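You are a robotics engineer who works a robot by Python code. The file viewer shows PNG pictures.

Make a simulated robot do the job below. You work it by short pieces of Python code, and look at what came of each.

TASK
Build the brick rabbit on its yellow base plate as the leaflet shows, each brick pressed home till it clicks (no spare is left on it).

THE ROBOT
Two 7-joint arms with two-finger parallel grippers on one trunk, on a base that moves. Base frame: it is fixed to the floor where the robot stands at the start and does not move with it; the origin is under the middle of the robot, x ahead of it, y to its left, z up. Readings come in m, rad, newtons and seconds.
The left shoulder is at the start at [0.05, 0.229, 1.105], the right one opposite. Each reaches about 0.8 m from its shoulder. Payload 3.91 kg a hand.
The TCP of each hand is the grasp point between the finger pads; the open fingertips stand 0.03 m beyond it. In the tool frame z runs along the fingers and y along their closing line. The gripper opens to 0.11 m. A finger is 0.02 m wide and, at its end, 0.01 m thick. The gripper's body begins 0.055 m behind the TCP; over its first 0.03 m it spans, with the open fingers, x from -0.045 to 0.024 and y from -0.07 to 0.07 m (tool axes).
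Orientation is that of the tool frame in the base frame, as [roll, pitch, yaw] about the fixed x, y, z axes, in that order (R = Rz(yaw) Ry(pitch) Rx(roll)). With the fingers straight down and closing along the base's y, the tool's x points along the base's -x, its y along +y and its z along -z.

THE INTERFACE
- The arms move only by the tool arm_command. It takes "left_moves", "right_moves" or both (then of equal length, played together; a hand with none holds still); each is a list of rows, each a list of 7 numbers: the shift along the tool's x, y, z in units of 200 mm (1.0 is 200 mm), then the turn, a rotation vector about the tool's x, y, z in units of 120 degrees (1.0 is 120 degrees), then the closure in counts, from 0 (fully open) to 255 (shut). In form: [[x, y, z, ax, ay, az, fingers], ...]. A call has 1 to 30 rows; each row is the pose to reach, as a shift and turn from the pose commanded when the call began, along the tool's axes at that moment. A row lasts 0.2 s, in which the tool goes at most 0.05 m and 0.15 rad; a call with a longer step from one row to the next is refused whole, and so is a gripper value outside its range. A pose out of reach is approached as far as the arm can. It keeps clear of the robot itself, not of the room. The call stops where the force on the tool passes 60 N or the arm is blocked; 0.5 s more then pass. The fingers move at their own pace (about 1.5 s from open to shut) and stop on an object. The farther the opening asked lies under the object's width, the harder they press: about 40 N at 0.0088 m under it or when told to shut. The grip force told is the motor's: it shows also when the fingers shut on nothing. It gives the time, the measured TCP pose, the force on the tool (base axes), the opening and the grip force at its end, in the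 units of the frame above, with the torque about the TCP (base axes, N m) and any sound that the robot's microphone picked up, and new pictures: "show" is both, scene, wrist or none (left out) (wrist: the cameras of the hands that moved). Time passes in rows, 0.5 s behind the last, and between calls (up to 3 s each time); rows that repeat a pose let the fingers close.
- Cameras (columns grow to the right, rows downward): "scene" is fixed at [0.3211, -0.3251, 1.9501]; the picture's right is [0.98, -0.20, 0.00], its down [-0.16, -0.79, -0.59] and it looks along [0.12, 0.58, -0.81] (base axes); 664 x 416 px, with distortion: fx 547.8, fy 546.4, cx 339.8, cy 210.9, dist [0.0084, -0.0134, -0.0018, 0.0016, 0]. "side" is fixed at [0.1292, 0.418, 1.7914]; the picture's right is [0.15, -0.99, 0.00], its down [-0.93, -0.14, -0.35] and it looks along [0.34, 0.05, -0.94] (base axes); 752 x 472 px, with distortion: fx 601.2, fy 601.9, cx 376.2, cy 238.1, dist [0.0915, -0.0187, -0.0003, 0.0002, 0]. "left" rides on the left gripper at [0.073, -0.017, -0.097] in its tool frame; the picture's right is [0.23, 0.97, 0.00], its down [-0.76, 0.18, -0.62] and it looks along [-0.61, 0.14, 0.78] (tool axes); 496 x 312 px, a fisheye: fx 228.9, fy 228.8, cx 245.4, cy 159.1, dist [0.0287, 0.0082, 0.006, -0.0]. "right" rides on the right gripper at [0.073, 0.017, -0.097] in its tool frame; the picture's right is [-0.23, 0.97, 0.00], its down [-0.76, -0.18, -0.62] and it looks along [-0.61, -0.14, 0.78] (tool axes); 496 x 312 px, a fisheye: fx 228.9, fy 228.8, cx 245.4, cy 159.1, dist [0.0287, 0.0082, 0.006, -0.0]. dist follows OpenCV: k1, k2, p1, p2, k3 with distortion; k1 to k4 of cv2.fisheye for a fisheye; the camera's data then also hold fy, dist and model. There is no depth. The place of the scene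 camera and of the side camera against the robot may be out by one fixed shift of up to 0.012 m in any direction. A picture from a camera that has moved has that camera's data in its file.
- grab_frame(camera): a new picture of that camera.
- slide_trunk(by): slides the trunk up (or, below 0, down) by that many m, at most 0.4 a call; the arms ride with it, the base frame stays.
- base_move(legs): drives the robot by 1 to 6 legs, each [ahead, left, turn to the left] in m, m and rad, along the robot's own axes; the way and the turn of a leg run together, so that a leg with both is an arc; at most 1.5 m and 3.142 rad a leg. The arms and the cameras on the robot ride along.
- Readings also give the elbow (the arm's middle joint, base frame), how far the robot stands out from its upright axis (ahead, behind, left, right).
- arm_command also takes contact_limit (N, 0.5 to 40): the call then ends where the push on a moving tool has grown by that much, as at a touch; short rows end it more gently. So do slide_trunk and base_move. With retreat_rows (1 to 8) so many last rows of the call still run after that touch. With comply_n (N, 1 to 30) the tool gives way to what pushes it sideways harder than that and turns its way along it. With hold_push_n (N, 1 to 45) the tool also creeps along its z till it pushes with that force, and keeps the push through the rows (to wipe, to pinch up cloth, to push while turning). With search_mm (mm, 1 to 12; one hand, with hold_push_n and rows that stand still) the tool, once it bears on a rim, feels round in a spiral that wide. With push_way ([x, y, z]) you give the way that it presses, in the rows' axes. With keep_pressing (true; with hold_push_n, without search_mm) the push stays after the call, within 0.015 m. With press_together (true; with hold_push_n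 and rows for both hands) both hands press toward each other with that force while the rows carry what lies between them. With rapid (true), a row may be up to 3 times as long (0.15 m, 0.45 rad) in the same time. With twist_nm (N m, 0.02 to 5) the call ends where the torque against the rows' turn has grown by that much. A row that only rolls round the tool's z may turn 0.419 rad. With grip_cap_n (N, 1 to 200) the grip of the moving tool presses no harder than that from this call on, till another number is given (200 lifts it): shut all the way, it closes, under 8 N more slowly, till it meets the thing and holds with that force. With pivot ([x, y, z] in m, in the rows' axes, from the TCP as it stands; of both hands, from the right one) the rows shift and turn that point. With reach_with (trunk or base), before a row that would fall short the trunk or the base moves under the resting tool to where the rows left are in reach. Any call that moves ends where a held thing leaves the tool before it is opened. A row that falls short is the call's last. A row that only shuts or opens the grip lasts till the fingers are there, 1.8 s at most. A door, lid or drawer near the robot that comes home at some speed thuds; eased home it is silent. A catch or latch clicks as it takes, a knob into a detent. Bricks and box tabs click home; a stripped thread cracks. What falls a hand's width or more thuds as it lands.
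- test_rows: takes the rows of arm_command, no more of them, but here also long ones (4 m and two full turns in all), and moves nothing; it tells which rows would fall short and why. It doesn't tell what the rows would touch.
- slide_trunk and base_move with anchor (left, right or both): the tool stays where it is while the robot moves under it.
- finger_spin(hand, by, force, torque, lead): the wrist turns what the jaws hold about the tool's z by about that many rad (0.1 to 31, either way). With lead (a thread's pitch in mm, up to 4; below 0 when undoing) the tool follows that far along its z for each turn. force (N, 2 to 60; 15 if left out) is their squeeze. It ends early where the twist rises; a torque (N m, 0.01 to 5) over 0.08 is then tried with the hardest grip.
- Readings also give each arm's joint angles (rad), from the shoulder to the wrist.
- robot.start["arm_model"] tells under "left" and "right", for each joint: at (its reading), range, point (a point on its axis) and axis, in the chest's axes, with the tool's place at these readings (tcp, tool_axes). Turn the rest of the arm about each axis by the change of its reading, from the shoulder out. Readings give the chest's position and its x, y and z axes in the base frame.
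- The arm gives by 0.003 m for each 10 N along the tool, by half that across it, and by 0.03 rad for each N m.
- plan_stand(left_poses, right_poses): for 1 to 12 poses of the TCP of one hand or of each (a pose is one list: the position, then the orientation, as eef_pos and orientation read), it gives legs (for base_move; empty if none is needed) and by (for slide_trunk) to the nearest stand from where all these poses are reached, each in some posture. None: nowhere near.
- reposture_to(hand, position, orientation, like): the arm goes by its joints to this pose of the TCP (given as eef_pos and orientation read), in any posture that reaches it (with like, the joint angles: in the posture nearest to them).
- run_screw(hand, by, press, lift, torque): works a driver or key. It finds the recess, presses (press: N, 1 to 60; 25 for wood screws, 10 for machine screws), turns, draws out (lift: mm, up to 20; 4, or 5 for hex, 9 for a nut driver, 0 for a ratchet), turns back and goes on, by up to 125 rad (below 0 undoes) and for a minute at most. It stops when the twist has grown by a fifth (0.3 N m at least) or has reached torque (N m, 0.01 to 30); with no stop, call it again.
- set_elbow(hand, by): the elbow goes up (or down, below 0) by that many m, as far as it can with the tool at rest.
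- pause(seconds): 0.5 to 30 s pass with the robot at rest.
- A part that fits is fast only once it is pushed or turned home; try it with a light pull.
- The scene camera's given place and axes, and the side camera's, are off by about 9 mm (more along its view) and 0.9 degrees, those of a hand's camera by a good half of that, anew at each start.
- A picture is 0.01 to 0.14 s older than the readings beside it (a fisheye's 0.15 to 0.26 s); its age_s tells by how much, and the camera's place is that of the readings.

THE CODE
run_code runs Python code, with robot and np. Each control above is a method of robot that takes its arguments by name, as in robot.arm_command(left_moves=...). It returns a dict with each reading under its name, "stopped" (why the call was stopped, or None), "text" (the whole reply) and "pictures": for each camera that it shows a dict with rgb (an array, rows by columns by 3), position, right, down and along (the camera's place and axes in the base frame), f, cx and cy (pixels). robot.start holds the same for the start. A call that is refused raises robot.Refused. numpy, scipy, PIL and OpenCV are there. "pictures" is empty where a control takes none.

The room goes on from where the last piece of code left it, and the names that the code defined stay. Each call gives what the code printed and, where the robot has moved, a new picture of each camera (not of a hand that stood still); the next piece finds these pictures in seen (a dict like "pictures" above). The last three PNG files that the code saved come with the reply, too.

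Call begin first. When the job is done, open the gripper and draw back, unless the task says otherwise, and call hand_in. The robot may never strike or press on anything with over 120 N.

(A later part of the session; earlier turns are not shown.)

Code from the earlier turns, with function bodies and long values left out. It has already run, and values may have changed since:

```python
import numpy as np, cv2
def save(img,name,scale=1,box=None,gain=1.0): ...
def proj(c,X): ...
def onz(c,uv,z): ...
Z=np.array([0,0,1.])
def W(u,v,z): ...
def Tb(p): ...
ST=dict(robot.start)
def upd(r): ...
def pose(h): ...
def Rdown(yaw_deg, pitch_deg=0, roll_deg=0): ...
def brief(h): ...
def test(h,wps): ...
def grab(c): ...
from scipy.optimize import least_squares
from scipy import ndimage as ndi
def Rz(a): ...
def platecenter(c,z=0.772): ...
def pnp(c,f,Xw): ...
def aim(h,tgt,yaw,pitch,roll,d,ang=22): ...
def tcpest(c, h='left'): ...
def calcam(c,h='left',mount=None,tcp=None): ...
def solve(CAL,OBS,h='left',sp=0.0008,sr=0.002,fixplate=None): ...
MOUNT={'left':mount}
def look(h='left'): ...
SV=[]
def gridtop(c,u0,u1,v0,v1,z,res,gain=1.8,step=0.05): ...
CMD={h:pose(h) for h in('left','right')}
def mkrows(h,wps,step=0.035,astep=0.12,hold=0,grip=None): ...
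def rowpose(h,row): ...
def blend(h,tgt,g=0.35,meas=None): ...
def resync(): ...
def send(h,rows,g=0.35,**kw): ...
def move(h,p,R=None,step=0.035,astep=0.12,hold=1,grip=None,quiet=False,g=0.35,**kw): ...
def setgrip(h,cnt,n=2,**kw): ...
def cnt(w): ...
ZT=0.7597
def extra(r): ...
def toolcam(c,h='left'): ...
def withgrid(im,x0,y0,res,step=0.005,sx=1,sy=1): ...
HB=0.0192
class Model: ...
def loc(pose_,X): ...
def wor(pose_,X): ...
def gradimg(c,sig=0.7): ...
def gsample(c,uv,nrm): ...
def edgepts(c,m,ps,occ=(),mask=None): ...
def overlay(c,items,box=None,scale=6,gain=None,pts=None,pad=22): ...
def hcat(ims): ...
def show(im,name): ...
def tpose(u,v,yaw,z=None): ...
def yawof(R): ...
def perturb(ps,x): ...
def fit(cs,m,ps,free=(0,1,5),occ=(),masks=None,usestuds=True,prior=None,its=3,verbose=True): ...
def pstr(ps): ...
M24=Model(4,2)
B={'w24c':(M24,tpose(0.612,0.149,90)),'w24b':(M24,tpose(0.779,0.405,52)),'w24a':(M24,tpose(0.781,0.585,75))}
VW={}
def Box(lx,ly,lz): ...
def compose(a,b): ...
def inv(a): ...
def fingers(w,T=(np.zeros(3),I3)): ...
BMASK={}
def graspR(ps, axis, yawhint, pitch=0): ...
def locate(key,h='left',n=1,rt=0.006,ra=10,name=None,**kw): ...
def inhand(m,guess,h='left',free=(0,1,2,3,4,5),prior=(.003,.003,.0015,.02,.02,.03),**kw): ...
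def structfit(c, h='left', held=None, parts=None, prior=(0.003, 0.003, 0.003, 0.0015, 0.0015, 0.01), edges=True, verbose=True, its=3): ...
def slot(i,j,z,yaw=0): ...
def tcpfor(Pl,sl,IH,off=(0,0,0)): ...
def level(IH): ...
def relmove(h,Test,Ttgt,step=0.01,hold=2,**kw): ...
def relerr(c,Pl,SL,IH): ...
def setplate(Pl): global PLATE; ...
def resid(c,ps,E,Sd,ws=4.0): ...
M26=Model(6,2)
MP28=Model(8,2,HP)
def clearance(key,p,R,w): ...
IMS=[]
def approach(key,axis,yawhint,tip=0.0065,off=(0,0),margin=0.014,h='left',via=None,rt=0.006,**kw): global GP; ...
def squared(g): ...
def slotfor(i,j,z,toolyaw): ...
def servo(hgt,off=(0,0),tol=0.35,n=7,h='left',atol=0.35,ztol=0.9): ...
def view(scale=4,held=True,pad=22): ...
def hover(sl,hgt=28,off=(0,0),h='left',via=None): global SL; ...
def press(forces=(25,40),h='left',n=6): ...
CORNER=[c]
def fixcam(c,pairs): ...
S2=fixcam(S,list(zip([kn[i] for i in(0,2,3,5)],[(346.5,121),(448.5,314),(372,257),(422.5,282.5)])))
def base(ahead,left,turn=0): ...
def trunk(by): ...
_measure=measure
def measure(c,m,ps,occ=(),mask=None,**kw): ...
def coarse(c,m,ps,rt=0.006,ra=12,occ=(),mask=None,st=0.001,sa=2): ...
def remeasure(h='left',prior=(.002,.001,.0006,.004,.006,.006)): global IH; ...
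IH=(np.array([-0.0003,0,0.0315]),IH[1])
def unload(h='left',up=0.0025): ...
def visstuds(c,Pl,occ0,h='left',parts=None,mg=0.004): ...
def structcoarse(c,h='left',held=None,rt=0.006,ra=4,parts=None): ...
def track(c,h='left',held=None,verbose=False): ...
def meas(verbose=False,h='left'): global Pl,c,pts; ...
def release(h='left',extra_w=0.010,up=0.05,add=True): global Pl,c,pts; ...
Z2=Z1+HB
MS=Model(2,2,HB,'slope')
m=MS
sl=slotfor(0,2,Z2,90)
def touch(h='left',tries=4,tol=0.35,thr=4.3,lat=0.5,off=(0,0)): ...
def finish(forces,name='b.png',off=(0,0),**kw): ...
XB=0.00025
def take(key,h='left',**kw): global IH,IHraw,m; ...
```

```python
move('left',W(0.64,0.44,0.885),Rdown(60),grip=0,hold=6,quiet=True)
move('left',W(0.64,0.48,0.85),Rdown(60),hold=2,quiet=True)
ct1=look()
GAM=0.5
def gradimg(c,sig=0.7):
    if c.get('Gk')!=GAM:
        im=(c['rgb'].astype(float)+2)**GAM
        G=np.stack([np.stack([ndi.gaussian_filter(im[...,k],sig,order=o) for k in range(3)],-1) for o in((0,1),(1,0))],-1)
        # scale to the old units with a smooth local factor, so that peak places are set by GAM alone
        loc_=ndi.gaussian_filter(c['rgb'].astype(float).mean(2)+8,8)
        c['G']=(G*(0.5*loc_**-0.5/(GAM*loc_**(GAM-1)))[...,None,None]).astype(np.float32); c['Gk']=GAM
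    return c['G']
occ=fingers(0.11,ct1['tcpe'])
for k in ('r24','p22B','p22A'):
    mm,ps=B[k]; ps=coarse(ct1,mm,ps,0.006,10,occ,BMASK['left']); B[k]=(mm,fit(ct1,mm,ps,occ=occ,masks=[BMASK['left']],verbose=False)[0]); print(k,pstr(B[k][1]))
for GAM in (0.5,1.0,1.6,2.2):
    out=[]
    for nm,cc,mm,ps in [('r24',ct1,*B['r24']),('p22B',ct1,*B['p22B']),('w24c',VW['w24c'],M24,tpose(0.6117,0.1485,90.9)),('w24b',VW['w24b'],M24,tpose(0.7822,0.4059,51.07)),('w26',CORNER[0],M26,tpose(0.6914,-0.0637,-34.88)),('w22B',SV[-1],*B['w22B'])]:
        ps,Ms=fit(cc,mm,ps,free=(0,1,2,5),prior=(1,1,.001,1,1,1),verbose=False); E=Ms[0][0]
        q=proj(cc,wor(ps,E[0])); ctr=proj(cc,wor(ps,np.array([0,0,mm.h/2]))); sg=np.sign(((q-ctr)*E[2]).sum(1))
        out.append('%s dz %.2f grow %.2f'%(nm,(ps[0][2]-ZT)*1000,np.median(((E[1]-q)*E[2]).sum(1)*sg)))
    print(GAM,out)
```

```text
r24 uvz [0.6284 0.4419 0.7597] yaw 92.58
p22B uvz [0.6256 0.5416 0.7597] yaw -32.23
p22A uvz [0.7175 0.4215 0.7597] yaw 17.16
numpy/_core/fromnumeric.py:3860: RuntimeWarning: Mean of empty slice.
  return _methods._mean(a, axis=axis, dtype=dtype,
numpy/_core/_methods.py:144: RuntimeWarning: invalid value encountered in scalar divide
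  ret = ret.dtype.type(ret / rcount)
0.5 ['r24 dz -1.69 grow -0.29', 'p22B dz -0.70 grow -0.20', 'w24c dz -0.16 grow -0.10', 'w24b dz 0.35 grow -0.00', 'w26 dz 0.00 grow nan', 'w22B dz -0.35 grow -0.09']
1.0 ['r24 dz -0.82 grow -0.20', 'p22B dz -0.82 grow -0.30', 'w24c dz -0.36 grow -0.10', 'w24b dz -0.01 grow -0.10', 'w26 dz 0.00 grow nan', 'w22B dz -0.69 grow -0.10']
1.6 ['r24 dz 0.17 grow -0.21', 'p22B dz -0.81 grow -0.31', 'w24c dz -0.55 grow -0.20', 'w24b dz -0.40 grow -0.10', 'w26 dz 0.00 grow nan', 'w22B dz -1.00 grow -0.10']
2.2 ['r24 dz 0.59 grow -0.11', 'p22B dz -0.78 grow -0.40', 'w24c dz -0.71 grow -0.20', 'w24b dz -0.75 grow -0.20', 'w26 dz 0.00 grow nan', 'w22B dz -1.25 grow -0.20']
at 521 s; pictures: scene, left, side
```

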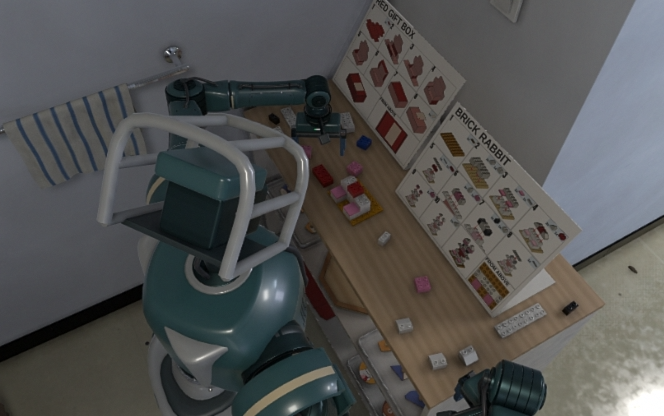

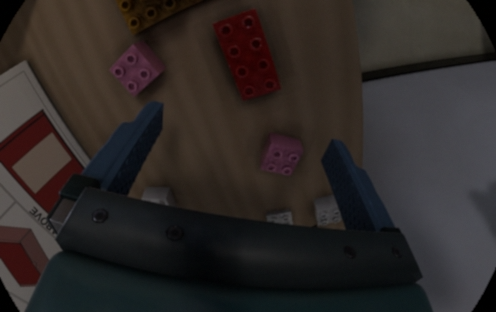

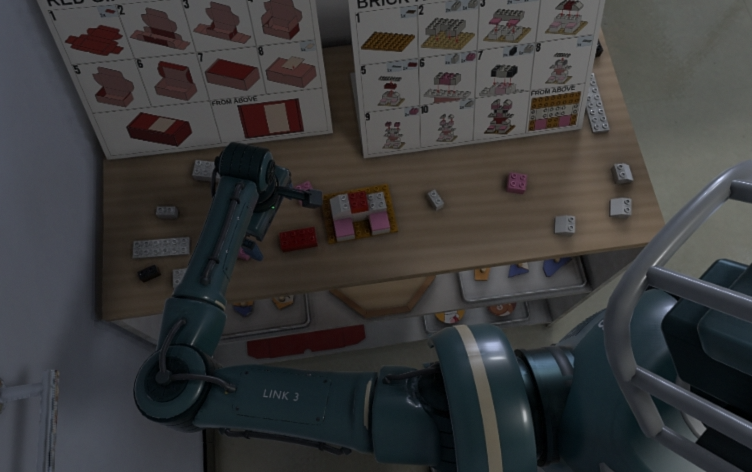

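```python
GAM=1.3; DIL=-0.22
def measure(c,m,ps,occ=(),mask=None,**kw):
    E,Sd=_measure(c,m,ps,occ,mask,inner=getattr(m,'inner',0.0),**kw)
    if len(E[0]):
        q=proj(c,wor(ps,E[0])); ctr=proj(c,wor(ps,np.array([0,0,m.h/2]))); sg=np.sign(((q-ctr)*E[2]).sum(1))
        nr=E[2]*sg[:,None]; E=(E[0],E[1]-DIL*nr,nr,E[3])
    return E,Sd
def fit(cs,m,ps,free=(0,1,5),occ=(),masks=None,usestuds=True,prior=None,its=3,verbose=True):
    c=cs; mk=masks[0] if masks else None; free=list(free); x=np.zeros(6); ps0=ps; dl=0.
    for it in range(its):
        M=measure(c,m,ps,occ,mk,rng_=2.5 if it==0 else 1.5,usestuds=usestuds); E,Sd=M
        def f(y):
            xx=np.zeros(6);xx[free]=y[:-1]; pp=perturb(ps0,xx)
            out=[resid(c,pp,(E[0],E[1]-y[-1]*E[2],E[2],E[3]),Sd)[0],[y[-1]/0.15]]
            if prior is not None: out.append(y[:-1]/np.array(prior)[free])
            return np.concatenate(out)
        s=least_squares(f,np.r_[x[free],dl],x_scale=np.r_[np.array([.001]*3+[.03]*3)[free],1]); x[free]=s.x[:-1]; dl=s.x[-1]; ps=perturb(ps0,x)
    sd=np.sqrt(np.diag(np.linalg.pinv(s.jac.T@s.jac)))[:-1]
    if verbose:
        _,e,st_=resid(c,ps,(E[0],E[1]-dl*E[2],E[2],E[3]),Sd); print('  fit: edges %d %.2f, studs %d %.2f dil %.2f'%(len(e),np.median(np.abs(e)) if len(e) else 0,len(st_)//2,np.median(np.abs(st_)) if len(st_) else 0,dl),'sd',(sd[:3]*1000).round(2))
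    return ps,[M]
for k in B: B[k]=(B[k][0],(np.r_[B[k][1][0][:2],ZT+0.0004],B[k][1][1]))
XB=0.00015
def take(key,h='left',**kw):
    global IH,m,IHraw
    m=B[key][0]; r=setgrip(h,255,3); print(brief(h),extra(r))
    move(h,CMD[h][0]+Z*0.045,step=0.012,quiet=True)
    g=squared(GP); print('expected',(g[0]*1000).round(2))
    IHraw,c,im=inhand(m,g,h,prior=(.002,.002,.0005,.004,.005,.006),**kw); IMS.append(im)
    IH=level(IHraw); IH[0][1]*=0.4; IH[0][0]+=XB; del B[key]
def touch(h='left'):
    r=send(h,mkrows(h,[(CMD[h][0]-Z*0.008,None)],step=0.0007),g=0,contact_limit=4)
    e,a=meas(h=h); print('touch',e.round(2),a.round(2),'F',Tb(ST[h+'_ft_force']).round(1),bool(r['stopped']),extra(r)); return e
def finish(forces,name='b.png',**kw):
    e=touch()
    if e[2]<5.5 and np.abs(e[:2]).max()<1.5:
        if press(forces): release(**kw); show(view(held=False),name); return True
    show(view(),name); return False
def recal(hread,htrue=4.4,h='left'):
    # the held part rests on the stud tops: slide its estimate along the line of sight
    global IH
    ray=IH[0]-np.array([0,0,0.012])-MOUNT[h][0]; IH=(IH[0]+ray/ray[2]*(hread-htrue)/1000,IH[1]); print('IH',(IH[0]*1000).round(2))
SAFEZ=0.89
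move('left',W(0.62,0.44,0.89),Rdown(60),quiet=True)
if approach('slopeD','y',85,off=(0,0),via=(W(0.60,0.2,0.89),Rdown(70))):
    take('slopeD'); print('falls toward (tool)',IH[1][:,0].round())
show(hcat(IMS),'a.png')
```

```text
clear [(np.float64(61.1), 'p22C'), (np.float64(72.8), 'slopeC')] yaw 85.0
  fit: edges 114 0.19, studs 2 0.12 dil -0.07 sd [0.07 0.07 6.43]
slopeD uvz [ 0.5899 -0.0335  0.7601] yaw 74.38
  fit: edges 116 0.16, studs 2 0.21 dil 0.06 sd [0.08 0.06 6.49]
slopeD uvz [ 0.5896 -0.0328  0.7601] yaw 73.87
  fit: edges 118 0.20, studs 2 0.22 dil 0.12 sd [0.07 0.05 5.76]
slopeD uvz [ 0.5885 -0.0325  0.7601] yaw 73.62
grasp offset (tool mm) [ 0.23  0.55 -0.95] left uvz [ 0.5892 -0.0326  0.7957] F(uvz) [ 0.6 -0.5 -0.2] w 0.0460 gf 0.1 elbow [0.54 0.26 0.96]
  fit: edges 118 0.16, studs 2 0.21 dil 0.08 sd [0.07 0.06 5.88]
slopeD uvz [ 0.5895 -0.0334  0.7601] yaw 73.67
grasp offset (tool mm) [ 0.34  0.51 -0.12]
left uvz [ 0.5896 -0.0325  0.7961] F(uvz) [ 0.4  0.3 -0.1] w 0.0304 gf 39.8 elbow [0.54 0.26 0.96] 
expected [ 0.24  0.   36.38]
  fit: edges 70 0.15, studs 2 0.07 dil 0.17 sd [0.23 0.13 0.39]
in hand: pos mm [ 0.48 -0.28 36.28] rot vs guess (tool, deg) [ 0.05 -0.66 -0.1 ] w 0.0304
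falls toward (tool) [-1.  0.  0.]
at 535 s; pictures: scene, left, side, a.png
```

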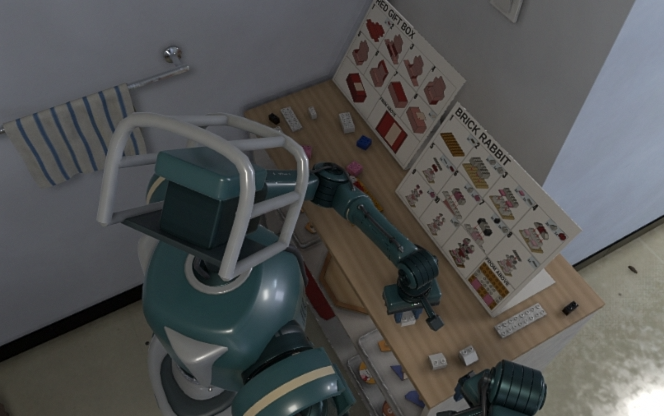

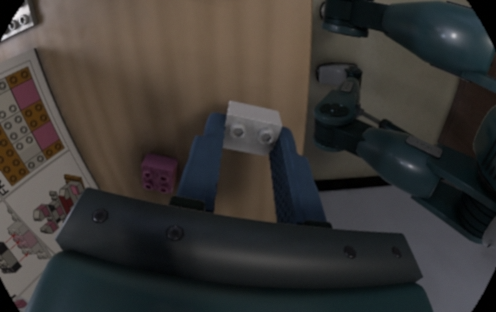

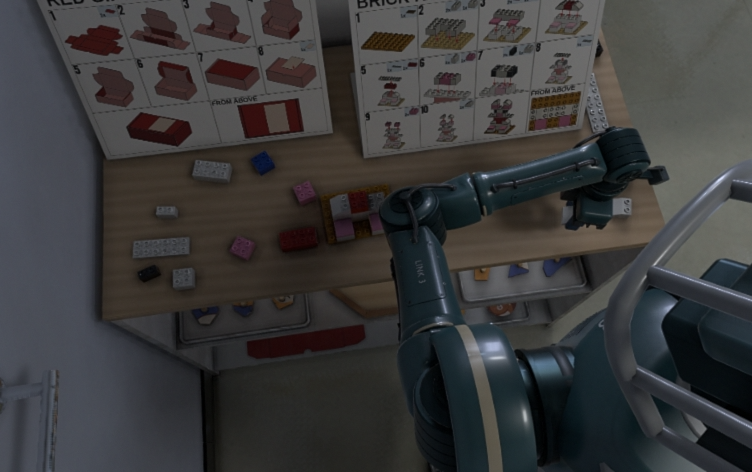

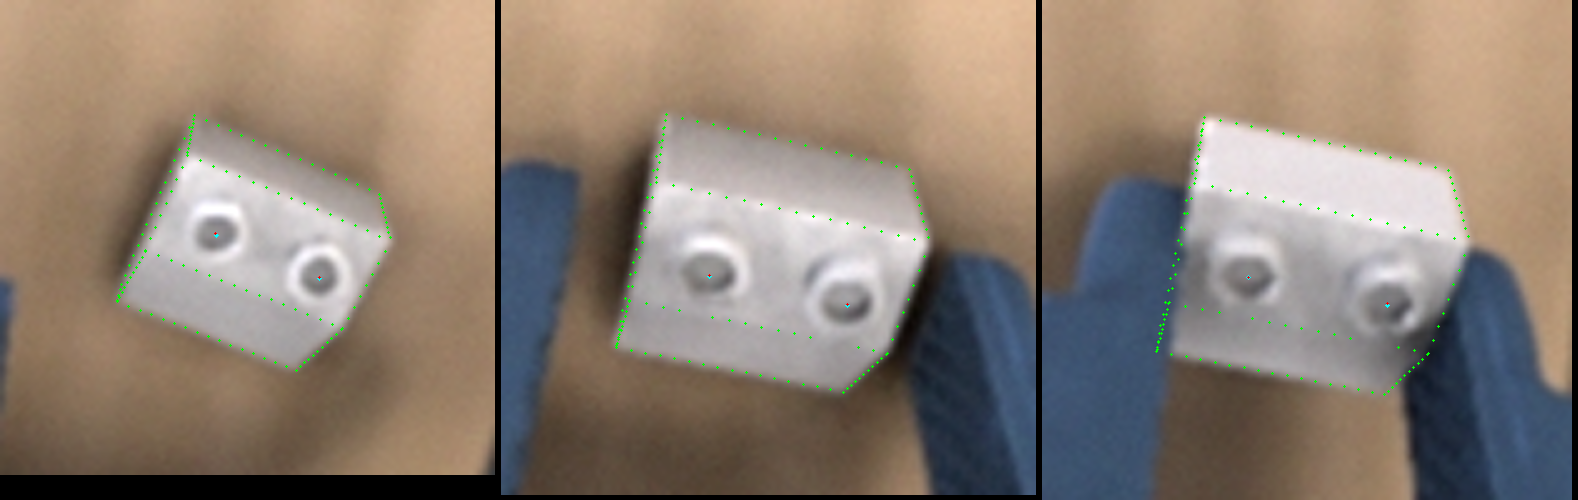

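```python
def elbow(h,by):
    r=upd(robot.set_elbow(hand=h,by=by)); resync(); print('elbow',r['stopped'],extra(r),Tb(ST[h+'_elbow']).round(2),ST[h+'_joint angles'])
trunk(0.06)
move('left',W(0.65,0.20,0.90),Rdown(0))
elbow('left',1.11-ST['left_elbow'][2])
sl=slotfor(0,-2,Z2,-90); print('slope falls toward plate axis',sl[1][:,0].round())
if hover(sl,28,(0,-1.5)):
    servo(25,(0,-1.5),tol=0.6); servo(6.5,(0,-1.0),tol=0.6); servo(6.0,(0,0)); finish((16,22))
```

```text
trunk None  1.1864
left uvz [0.648  0.1996 0.9003] F(uvz) [ 0.4 -0.4 -0.6] w 0.0304 gf 39.8 elbow [0.5  0.46 1.1 ] err 2.1mm 0.25deg stopped: None 
elbow None  [0.5  0.46 1.11] [1.222, 0.754, -1.461, 1.885, 1.288, -1.524, 1.129]
slope falls toward plate axis [ 0. -1. -0.]
  struct: d(uvz mm) [-0.37  0.06  0.24] rot [ 0.1  -0.03  0.14] edges 330 0.22 studs 14 0.12 sd [0.07 0.08 0.15 0.91 0.79 0.88]
hover [ 0.5  -1.46 27.86] [-0.19  0.12 -0.23]
   servo 4 [ 0.54 -1.1  24.91] [ 0.22 -0.14  0.31] True
   servo 6 [-0.16 -0.55  7.05] [ 0.06 -0.08 -0.3 ] True
   servo 2 [ 0.05 -0.31  5.59] [-0.17  0.14  0.  ] True
touch [-0.79  0.12  4.28] [-0.2   0.13  0.01] F [0.  0.8 1.5] True 
press 16 ->  None F [-4.6  0.7 14.9] T [0.2, 0.06, 0.06] [-0.67  0.07  4.09] [ 0.08 -0.29  0.11]
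press 22 -> heard: click None F [-3.5  1.9 22.6] T [0.01, 0.28, 0.02] [ 0.07  0.01 -0.01] [-0.1  -0.08  0.07]
eased [-1.1 -0.8  2.5] 
  struct: d(uvz mm) [-0.2  -0.02  0.32] rot [ 0.08  0.03 -0.03] edges 391 0.21 studs 18 0.11 sd [0.09 0.09 0.15 0.88 0.82 0.82]
plate uvz [0.6641 0.3304 0.7596] yaw 3.00
at 572 s; pictures: scene, right, left, side, b.png
```

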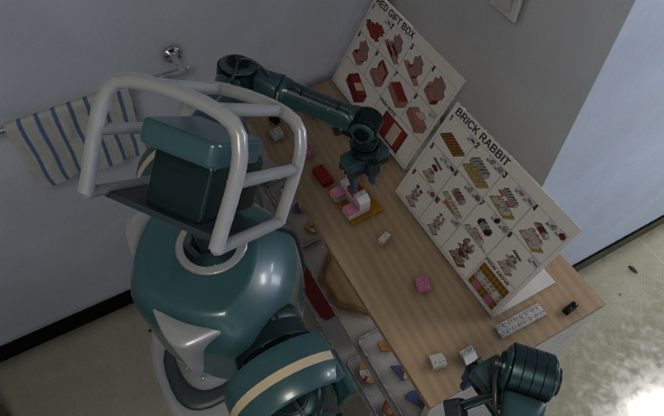

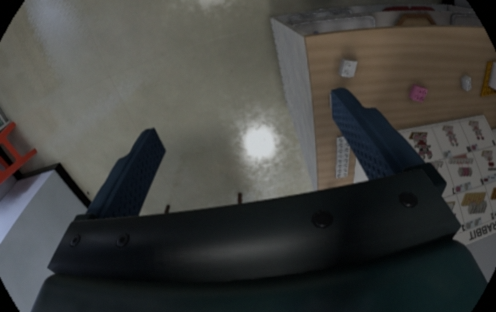

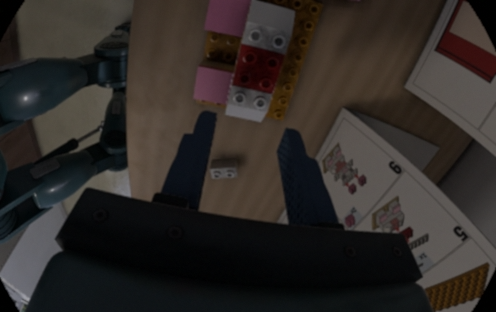

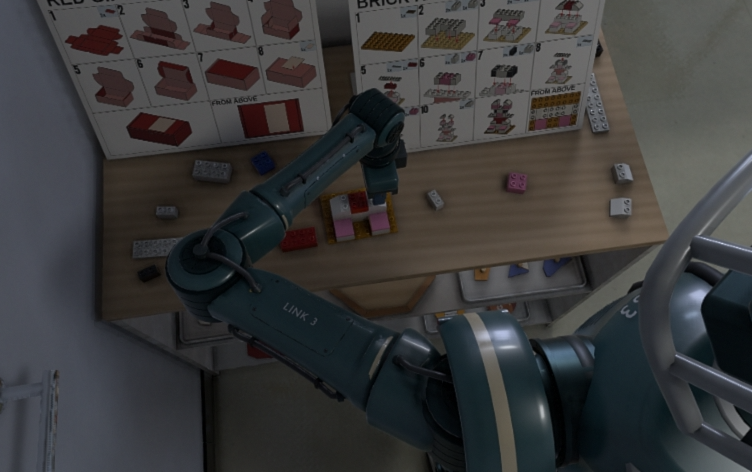

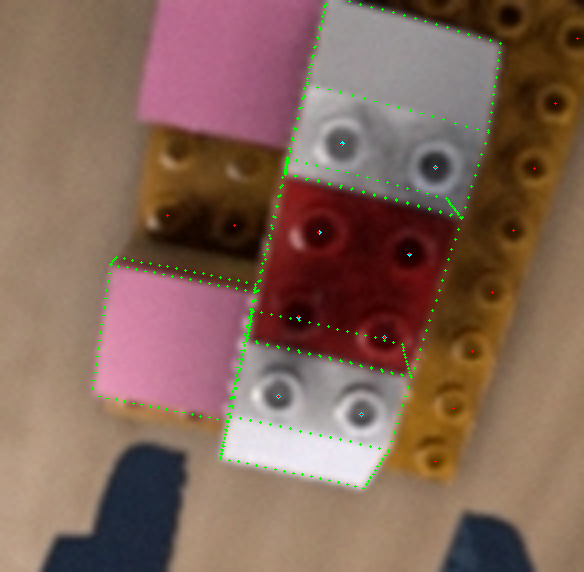

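```python
Z3=Z2+HB; SAFEZ=0.90
if approach('r24','y',-88,via=None):
    take('r24'); show(hcat(IMS),'a.png')
    if hover(slotfor(0,0,Z3,-90),20):
        servo(12,tol=0.6); servo(6.0); finish((30,38))
else: show(hcat(IMS),'a.png')
```

```text
clear [(np.float64(33.9), 'p22A'), (np.float64(38.6), 'plate')] yaw -87.4
  fit: edges 145 0.43, studs 8 0.03 dil -0.25 sd [0.05 0.04 1.98]
r24 uvz [0.6285 0.4438 0.7601] yaw 92.78
  fit: edges 112 0.36, studs 8 0.07 dil -0.23 sd [0.05 0.04 1.99]
r24 uvz [0.6281 0.4426 0.7601] yaw 92.64
  fit: edges 128 0.51, studs 8 0.08 dil 0.02 sd [0.04 0.03 1.79]
r24 uvz [0.6288 0.4423 0.7601] yaw 92.69
grasp offset (tool mm) [ 0.69  0.45 -0.09] left uvz [0.6281 0.441  0.7962] F(uvz) [ 0.7  0.2 -0.5] w 0.0451 gf 0.0 elbow [0.39 0.55 1.13]
left uvz [0.6281 0.4411 0.7962] F(uvz) [ 0.1 -0.5  0.1] w 0.0305 gf 40.1 elbow [0.39 0.55 1.13] 
expected [ 0.7   0.   36.41]
  fit: edges 90 0.25, studs 7 0.07 dil -0.23 sd [0.16 0.09 0.22]
in hand: pos mm [ 0.42 -0.07 36.79] rot vs guess (tool, deg) [-0.21  0.02 -0.08] w 0.0305
  struct: d(uvz mm) [-0.31  0.3   1.45] rot [ 0.07  0.03 -0.04] edges 365 0.19 studs 10 0.10 sd [0.15 0.15 0.18 1.34 1.3  0.94]
hover [-1.56 -0.38 19.12] [-0.06  0.12  0.01]
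   servo 1 [-0.43 -0.31 11.66] [-0.07  0.06  0.04] True
   servo 1 [-0.26 -0.35  6.1 ] [-0.09  0.12  0.01] True
touch [ 0.01 -0.33  3.13] [-0.05  0.04  0.04] F [-0.4  0.3 -0.4] True 
press 30 -> heard: click None F [-6.1  4.2 29.6] T [-0.06, 0.23, -0.01] [ 0.1  -0.36 -0.36] [ 0.1  -0.04 -0.01]
eased [ 0.5 -1.1  2.1] 
  struct: d(uvz mm) [ 0.07 -0.08  0.3 ] rot [ 0.17 -0.02  0.24] edges 417 0.21 studs 23 0.17 sd [0.09 0.11 0.16 0.85 0.75 0.8 ]
plate uvz [0.6657 0.3304 0.7596] yaw 2.86
at 599 s; pictures: scene, left, side, a.png, b.png
```

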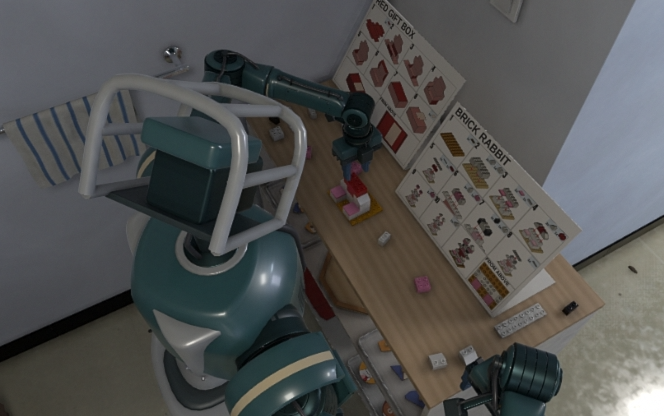

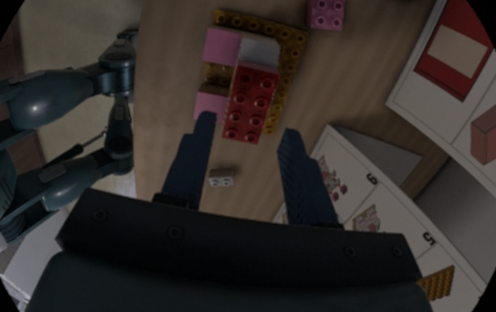

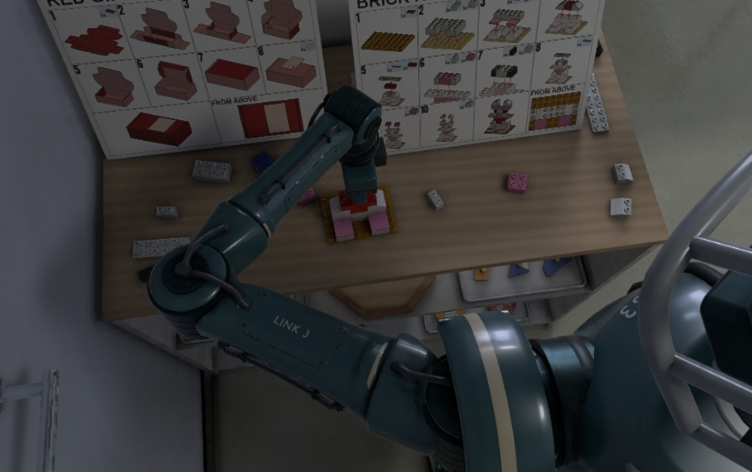

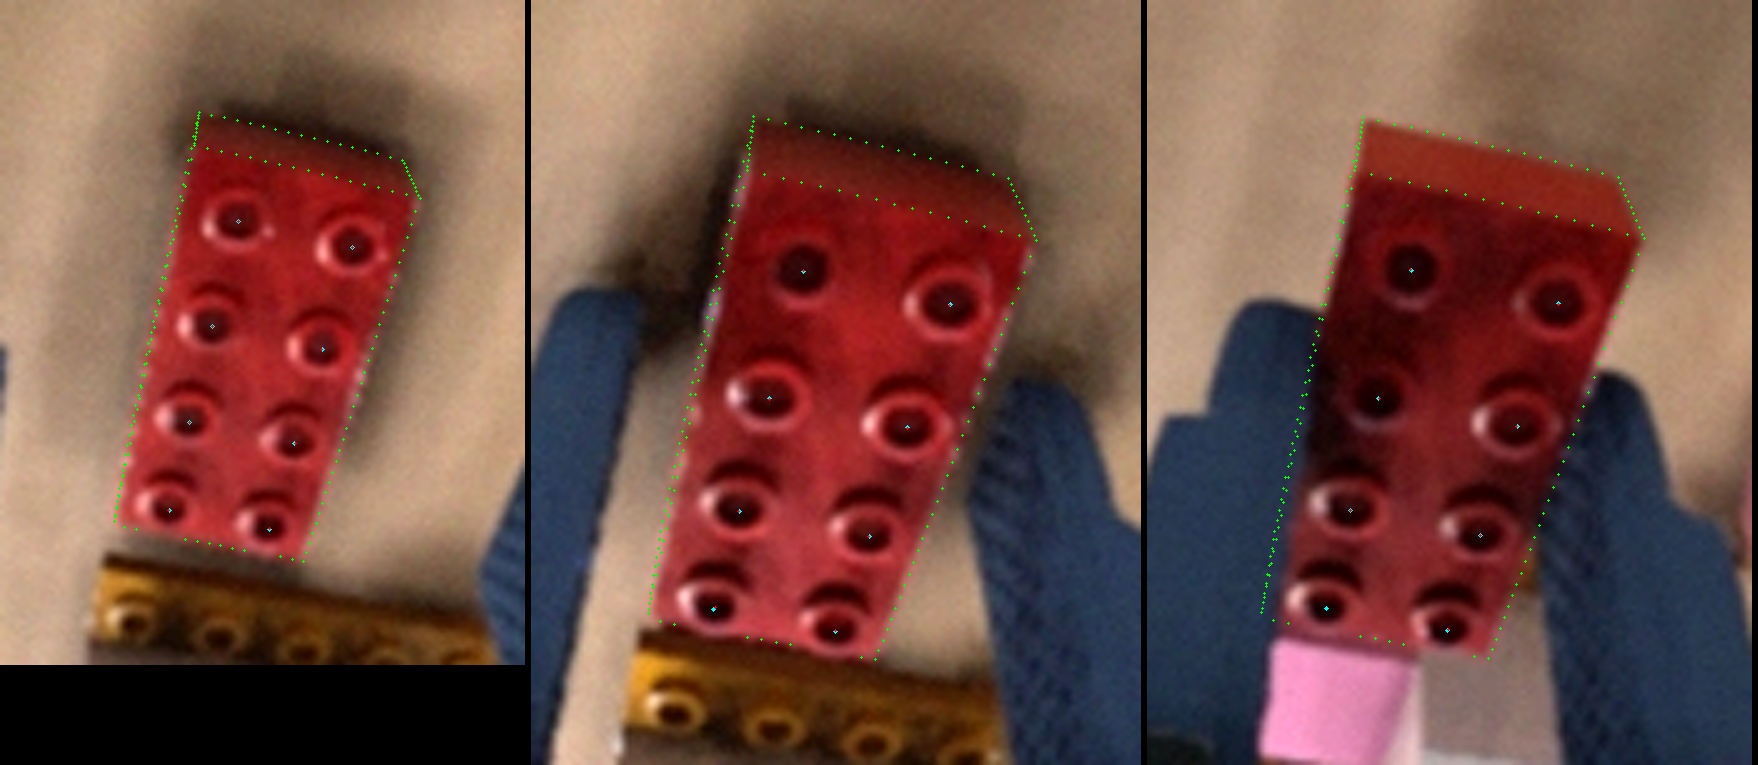

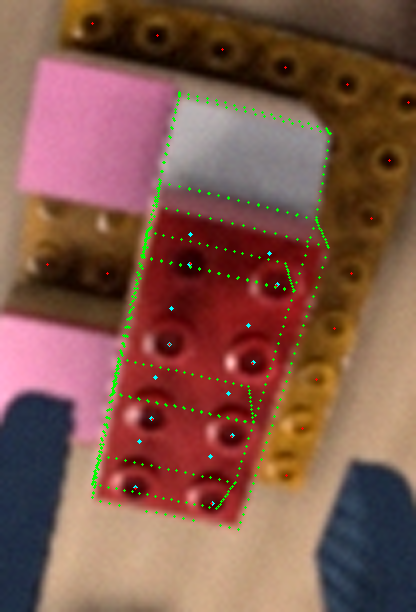

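```python
move('left',W(0.60,0.25,0.96),Rdown(0),grip=0,hold=4,quiet=True)
cr=grab('right'); print(brief('right'))
print(Tb(onz(cr,[(52,171),(30,160),(168,208),(241,193),(0,180),(85,205),(272,18)],0)))
save(cr['rgb'],'a.png',2.5,None,1.4)
for k in ('pl28','blackB'): print(k,Tb(onz(S2,[(519.5,320.5) if k=='pl28' else (570,307)],ZT+(0.008 if k=='pl28' else 0.015))))
print('leaf BR',Tb(onz(S2,[(492.5,317)],ZT)),'foot corner',Tb(onz(S2,[(555,282)],ZT)),'table far corner',Tb(onz(S2,[(605,306)],ZT)))
```

```text
right uvz [ 0.528  -0.3216  1.0886] F(uvz) [0.6 0.6 0.9] w 0.1100 gf 0.0 elbow [ 0.3 -0.5  1.2]
[[ 1.1223 -2.2567  0.    ]
 [ 0.9467 -2.4562  0.    ]
 [ 1.7494 -1.2873  0.    ]
 [ 1.6898 -0.6312  0.    ]
 [ 1.0446 -3.3775  0.    ]
 [ 1.5889 -2.1948  0.    ]
 [ 0.5559 -0.2019  0.    ]]
pl28 [[ 0.8282 -0.1513  0.7677]]
blackB [[ 0.949  -0.1822  0.7747]]
leaf BR [[ 0.7829 -0.1127  0.7597]] foot corner [[ 0.9723 -0.1115  0.7597]] table far corner [[ 1.0324 -0.2166  0.7597]]
at 603 s; pictures: scene, left, side, a.png
```

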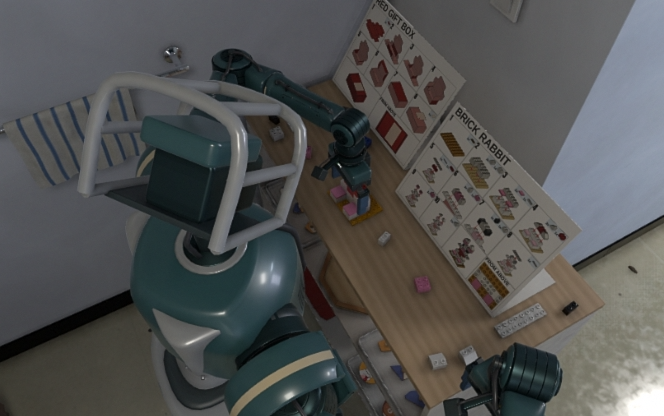

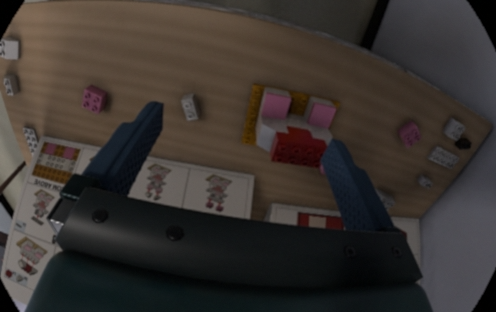

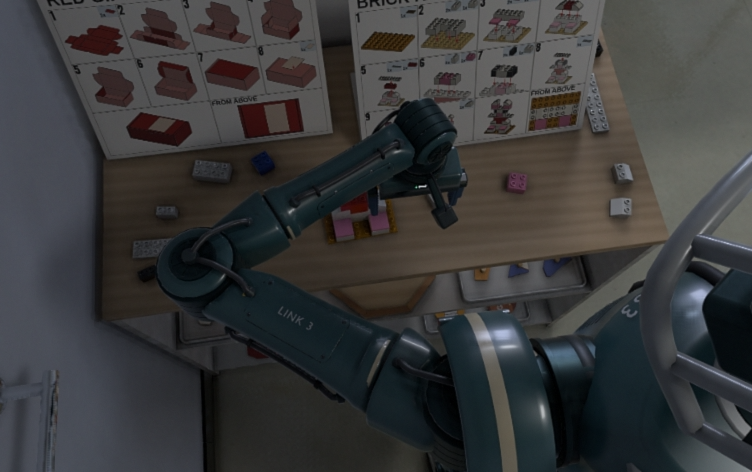

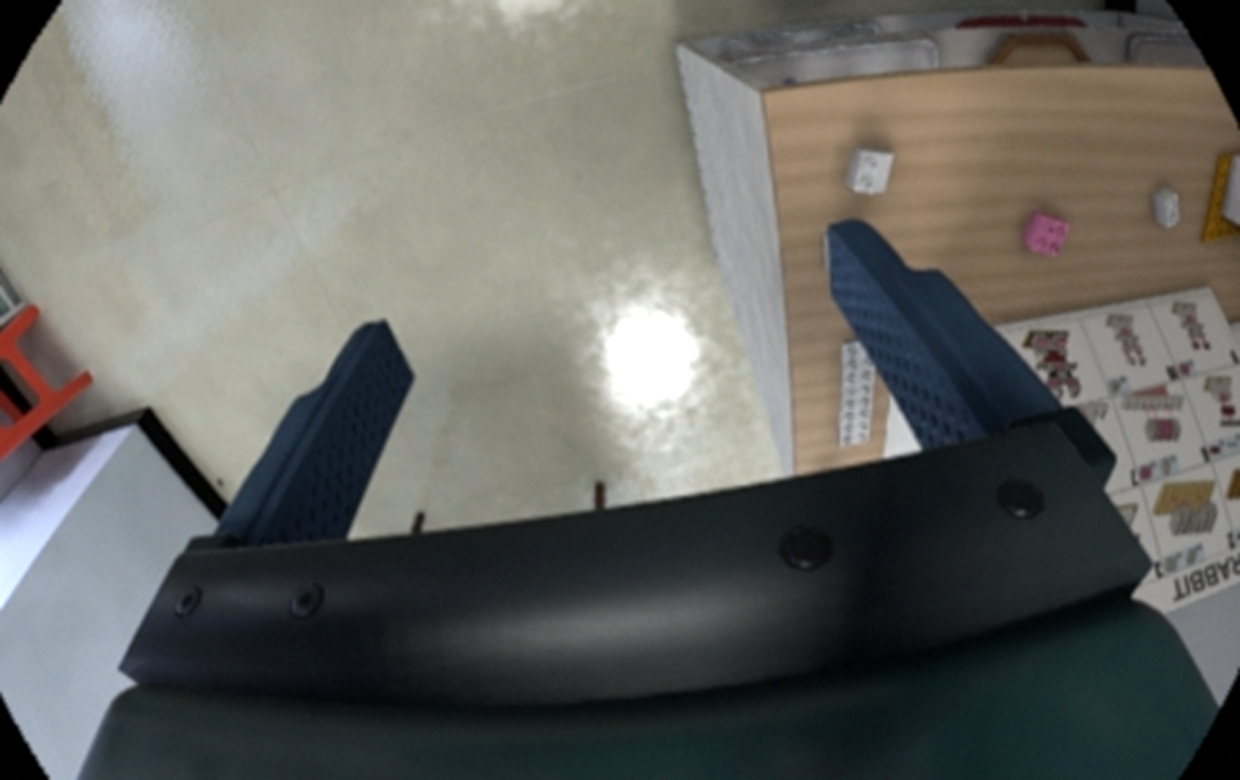

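```python
move('left',W(0.55,0.25,1.02),Rdown(0),quiet=True)
print(brief('left'),ST['stands out'])
base(0,-0.82)
base(0.33,0)
print(brief('left'),ST['stands out'])
t=test('left',[(W(0.88,-0.27,0.93),Rdown(90,15))]); print(t)
if 'every' in t:
    move('left',W(0.88,-0.27,0.93),Rdown(90,15),hold=2); cA=look()
    show(gridtop(cA,0.60,1.06,-0.26,0.04,ZT+0.004,0.0005,1.5),'a.png')
```

```text
left uvz [0.5509 0.2487 1.0216] F(uvz) [-0.4 -0.1  0.1] w 0.1093 gf 0.2 elbow [0.45 0.53 1.17] [0.37, 0.295, 0.553, 0.6]
base None  [ 0.2177 -0.7738] -0.4
base None  [ 0.5486 -0.7745] -0.1
left uvz [ 0.8732 -0.5615  1.0221] F(uvz) [-1.   1.1  0.1] w 0.1093 gf 0.0 elbow [ 0.76 -0.29  1.17] [0.37, 0.295, 0.553, 0.6]
every row is in reach
left uvz [ 0.8788 -0.27    0.9306] F(uvz) [ 0.5 -0.5 -0.7] w 0.1093 gf 0.0 elbow [ 0.6  -0.24  1.19] err 1.3mm 0.19deg stopped: None
at 618 s; pictures: scene, right, left, side, a.png
```

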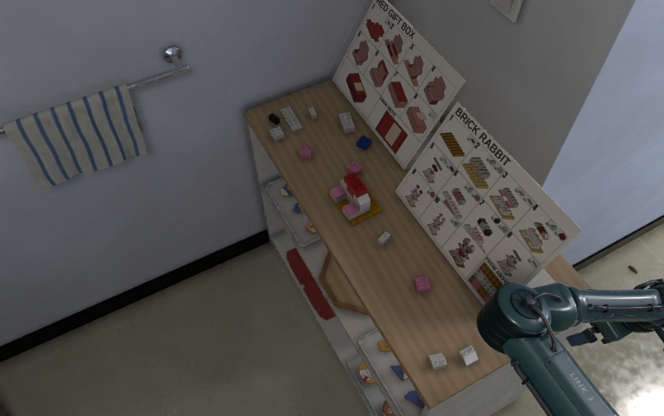

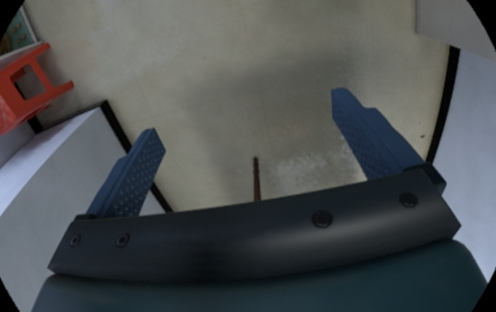

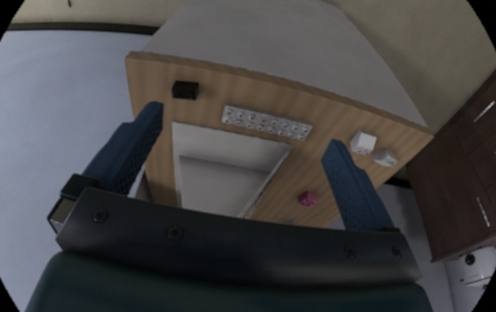

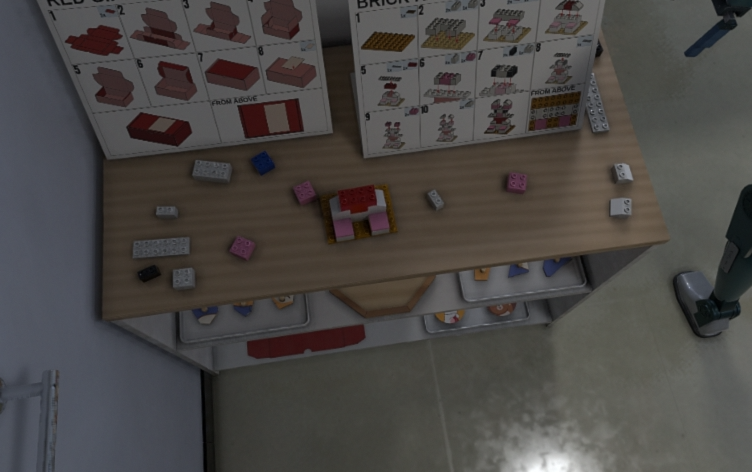

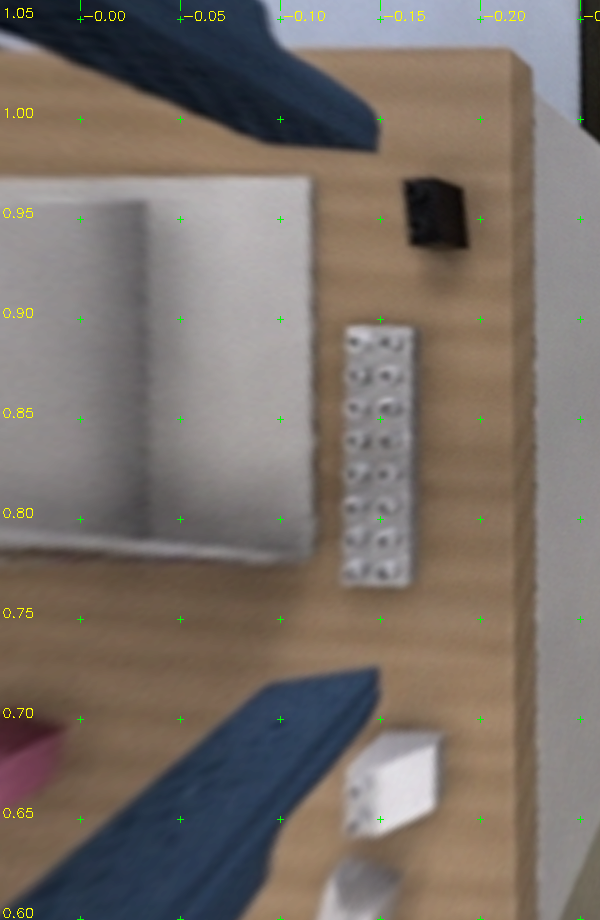

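```python
ZV=ZT+0.0004
M12K=Model(2,1)
occ=fingers(0.11,cA['tcpe']); its=[]
B['blackB']=(M12K,tpose(0.953,-0.186,3,ZV)); B['pl28']=(MP28,tpose(0.8315,-0.149,0,ZV)); B['blackA']=(M12K,B['blackA'][1])
for k in ('blackB','pl28','slopeB','slopeC'):
    mm,ps=B[k]; ps=coarse(cA,mm,ps,0.008,16,occ,BMASK['left']); ps,_=fit(cA,mm,ps,occ=occ,masks=[BMASK['left']],usestuds=k!='blackB'); print(k,pstr(ps)); its.append((mm,ps))
    if k in('blackB','pl28'): B[k]=(mm,ps)
show(overlay(cA,its,scale=5),'a.png')
def tiltgrasp(key,axis,yawhint,pitch,off,tip):
    m,ps=B[key]; R=Rdown(graspR(ps,axis,yawhint),pitch)
    return wor(ps,np.array([off[0],off[1],tip]))-R[:,2]*0.03,R
key='blackB'
p,R=tiltgrasp(key,'x',90,12,(0,0.001),0.005); print(Tb(p),test('left',[(p-R[:,2]*0.05,R),(p,R)]))
move('left',p-R[:,2]*0.045,R,grip=cnt(0.055),hold=4)
c,im=locate(key,rt=0.004,ra=8,usestuds=False); show(im,'b.png')
```

```text
fit: edges 89 0.11, studs 0 0.00 dil -0.16 sd [ 0.15  0.19 19.39]
blackB uvz [ 0.9511 -0.1831  0.7601] yaw 5.68
  fit: edges 161 0.11, studs 0 0.00 dil 0.24 sd [0.17 0.21 3.57]
pl28 uvz [ 0.8329 -0.1462  0.7601] yaw -0.60
  fit: edges 61 0.12, studs 0 0.00 dil 0.07 sd [ 0.37  0.4  28.34]
slopeB uvz [ 0.6752 -0.1589  0.7601] yaw 88.51
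  fit: edges 90 0.17, studs 1 0.20 dil 0.06 sd [ 0.22  0.46 20.61]
slopeC uvz [ 0.6088 -0.139   0.7601] yaw 73.07
[ 0.9516 -0.1883  0.7944] every row is in reach
left uvz [ 0.9524 -0.1966  0.8384] F(uvz) [-0.1  0.   0. ] w 0.0550 gf 0.0 elbow [ 0.68 -0.25  1.15] err 1.0mm 0.28deg stopped: None 
  fit: edges 88 0.10, studs 0 0.00 dil -0.18 sd [ 0.09  0.12 11.1 ]
blackB uvz [ 0.9499 -0.1818  0.7601] yaw 5.97
at 620 s; pictures: scene, left, side, a.png, b.png
```

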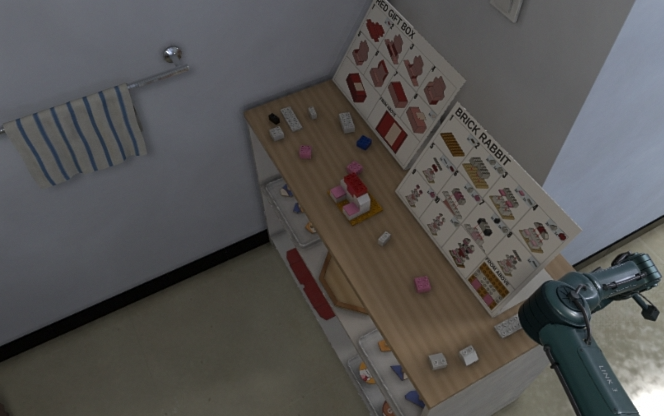

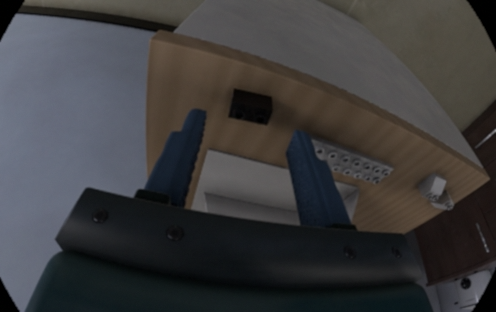

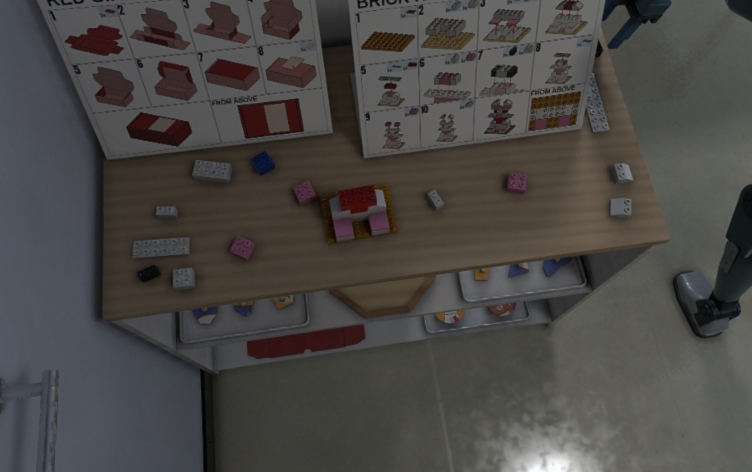

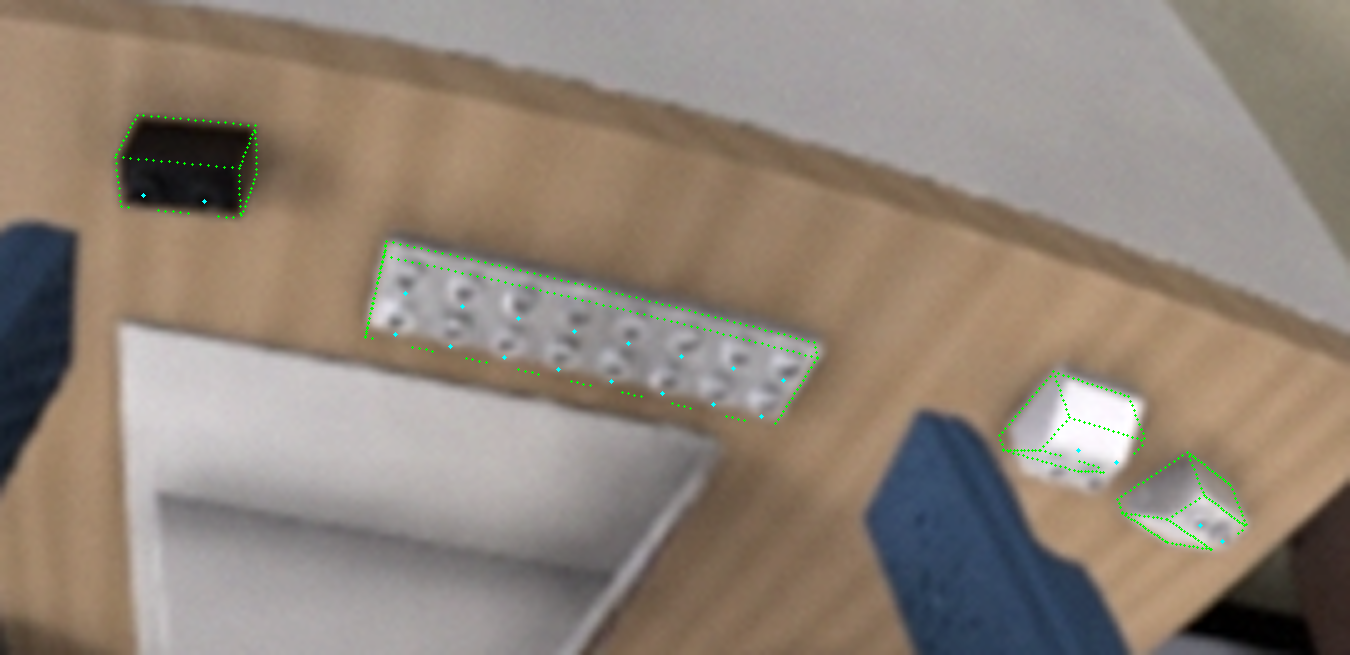

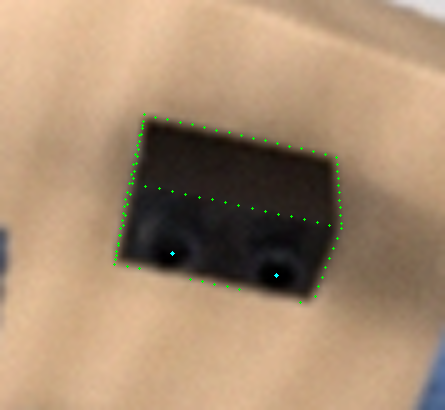

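```python
def rest(key,u,v,yaw,rel,h='left',openw=0.05,zs=0.06):
    mm=B[key][0]; tg=tpose(u,v,yaw,ZV); p,R=compose(tg,inv(rel))
    move(h,p+Z*zs,R,quiet=True); move(h,p+Z*0.006,R,step=0.012,quiet=True)
    r=send(h,mkrows(h,[(p-Z*0.004,R)],step=0.001),g=0,contact_limit=3); print('set down',bool(r['stopped']),'dz %.1f'%((pose(h)[0][2]-p[2])*1000),extra(r))
    r=setgrip(h,cnt(openw),2); print(extra(r)); resync(); B[key]=(mm,tg)
    move(h,CMD[h][0]-R[:,2]*0.05,step=0.012,hold=2,quiet=True)
p,R=tiltgrasp(key,'x',90,12,(0,0.001),0.005)
r=relmove('left',c['tcpe'],(p,R),step=0.006,contact_limit=4)
c,im=locate(key,rt=0,usestuds=False); rel=compose(inv(c['tcpe']),B[key][1]); print(rel[0]); rel[0][1]=0
if not r['stopped']:
    setgrip('left',255,3); print(brief('left'))
    move('left',CMD['left'][0]+W(0,-0.015,0.03),step=0.01,quiet=True)
    move('left',W(0.90,-0.24,0.87),quiet=True)
    move('left',W(0.66,-0.20,0.87),quiet=True)
    print(test('left',[(W(0.585,0.02,0.86),Rdown(90,12)),(W(0.585,0.02,0.79),Rdown(90,12))]))
    rest('blackB',0.585,0.02,0,rel)
    c,im2=locate('blackB',rt=0.003,ra=6,usestuds=False); show(hcat([im,im2]),'a.png')
```

```text
fit: edges 79 0.13, studs 0 0.00 dil -0.15 sd [ 0.09  0.11 10.3 ]
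blackB uvz [ 0.9501 -0.1819  0.7601] yaw 6.14
[ 0.0002 -0.0007  0.0346]
left uvz [ 0.9501 -0.1895  0.7933] F(uvz) [0.9 0.2 0. ] w 0.0309 gf 40.2 elbow [ 0.7  -0.26  1.13]
every row is in reach
set down True dz -0.5 

  fit: edges 73 0.07, studs 0 0.00 dil -0.22 sd [ 0.11  0.12 12.28]
blackB uvz [0.5802 0.0185 0.7601] yaw -0.05
at 637 s; pictures: scene, left, side, a.png
```

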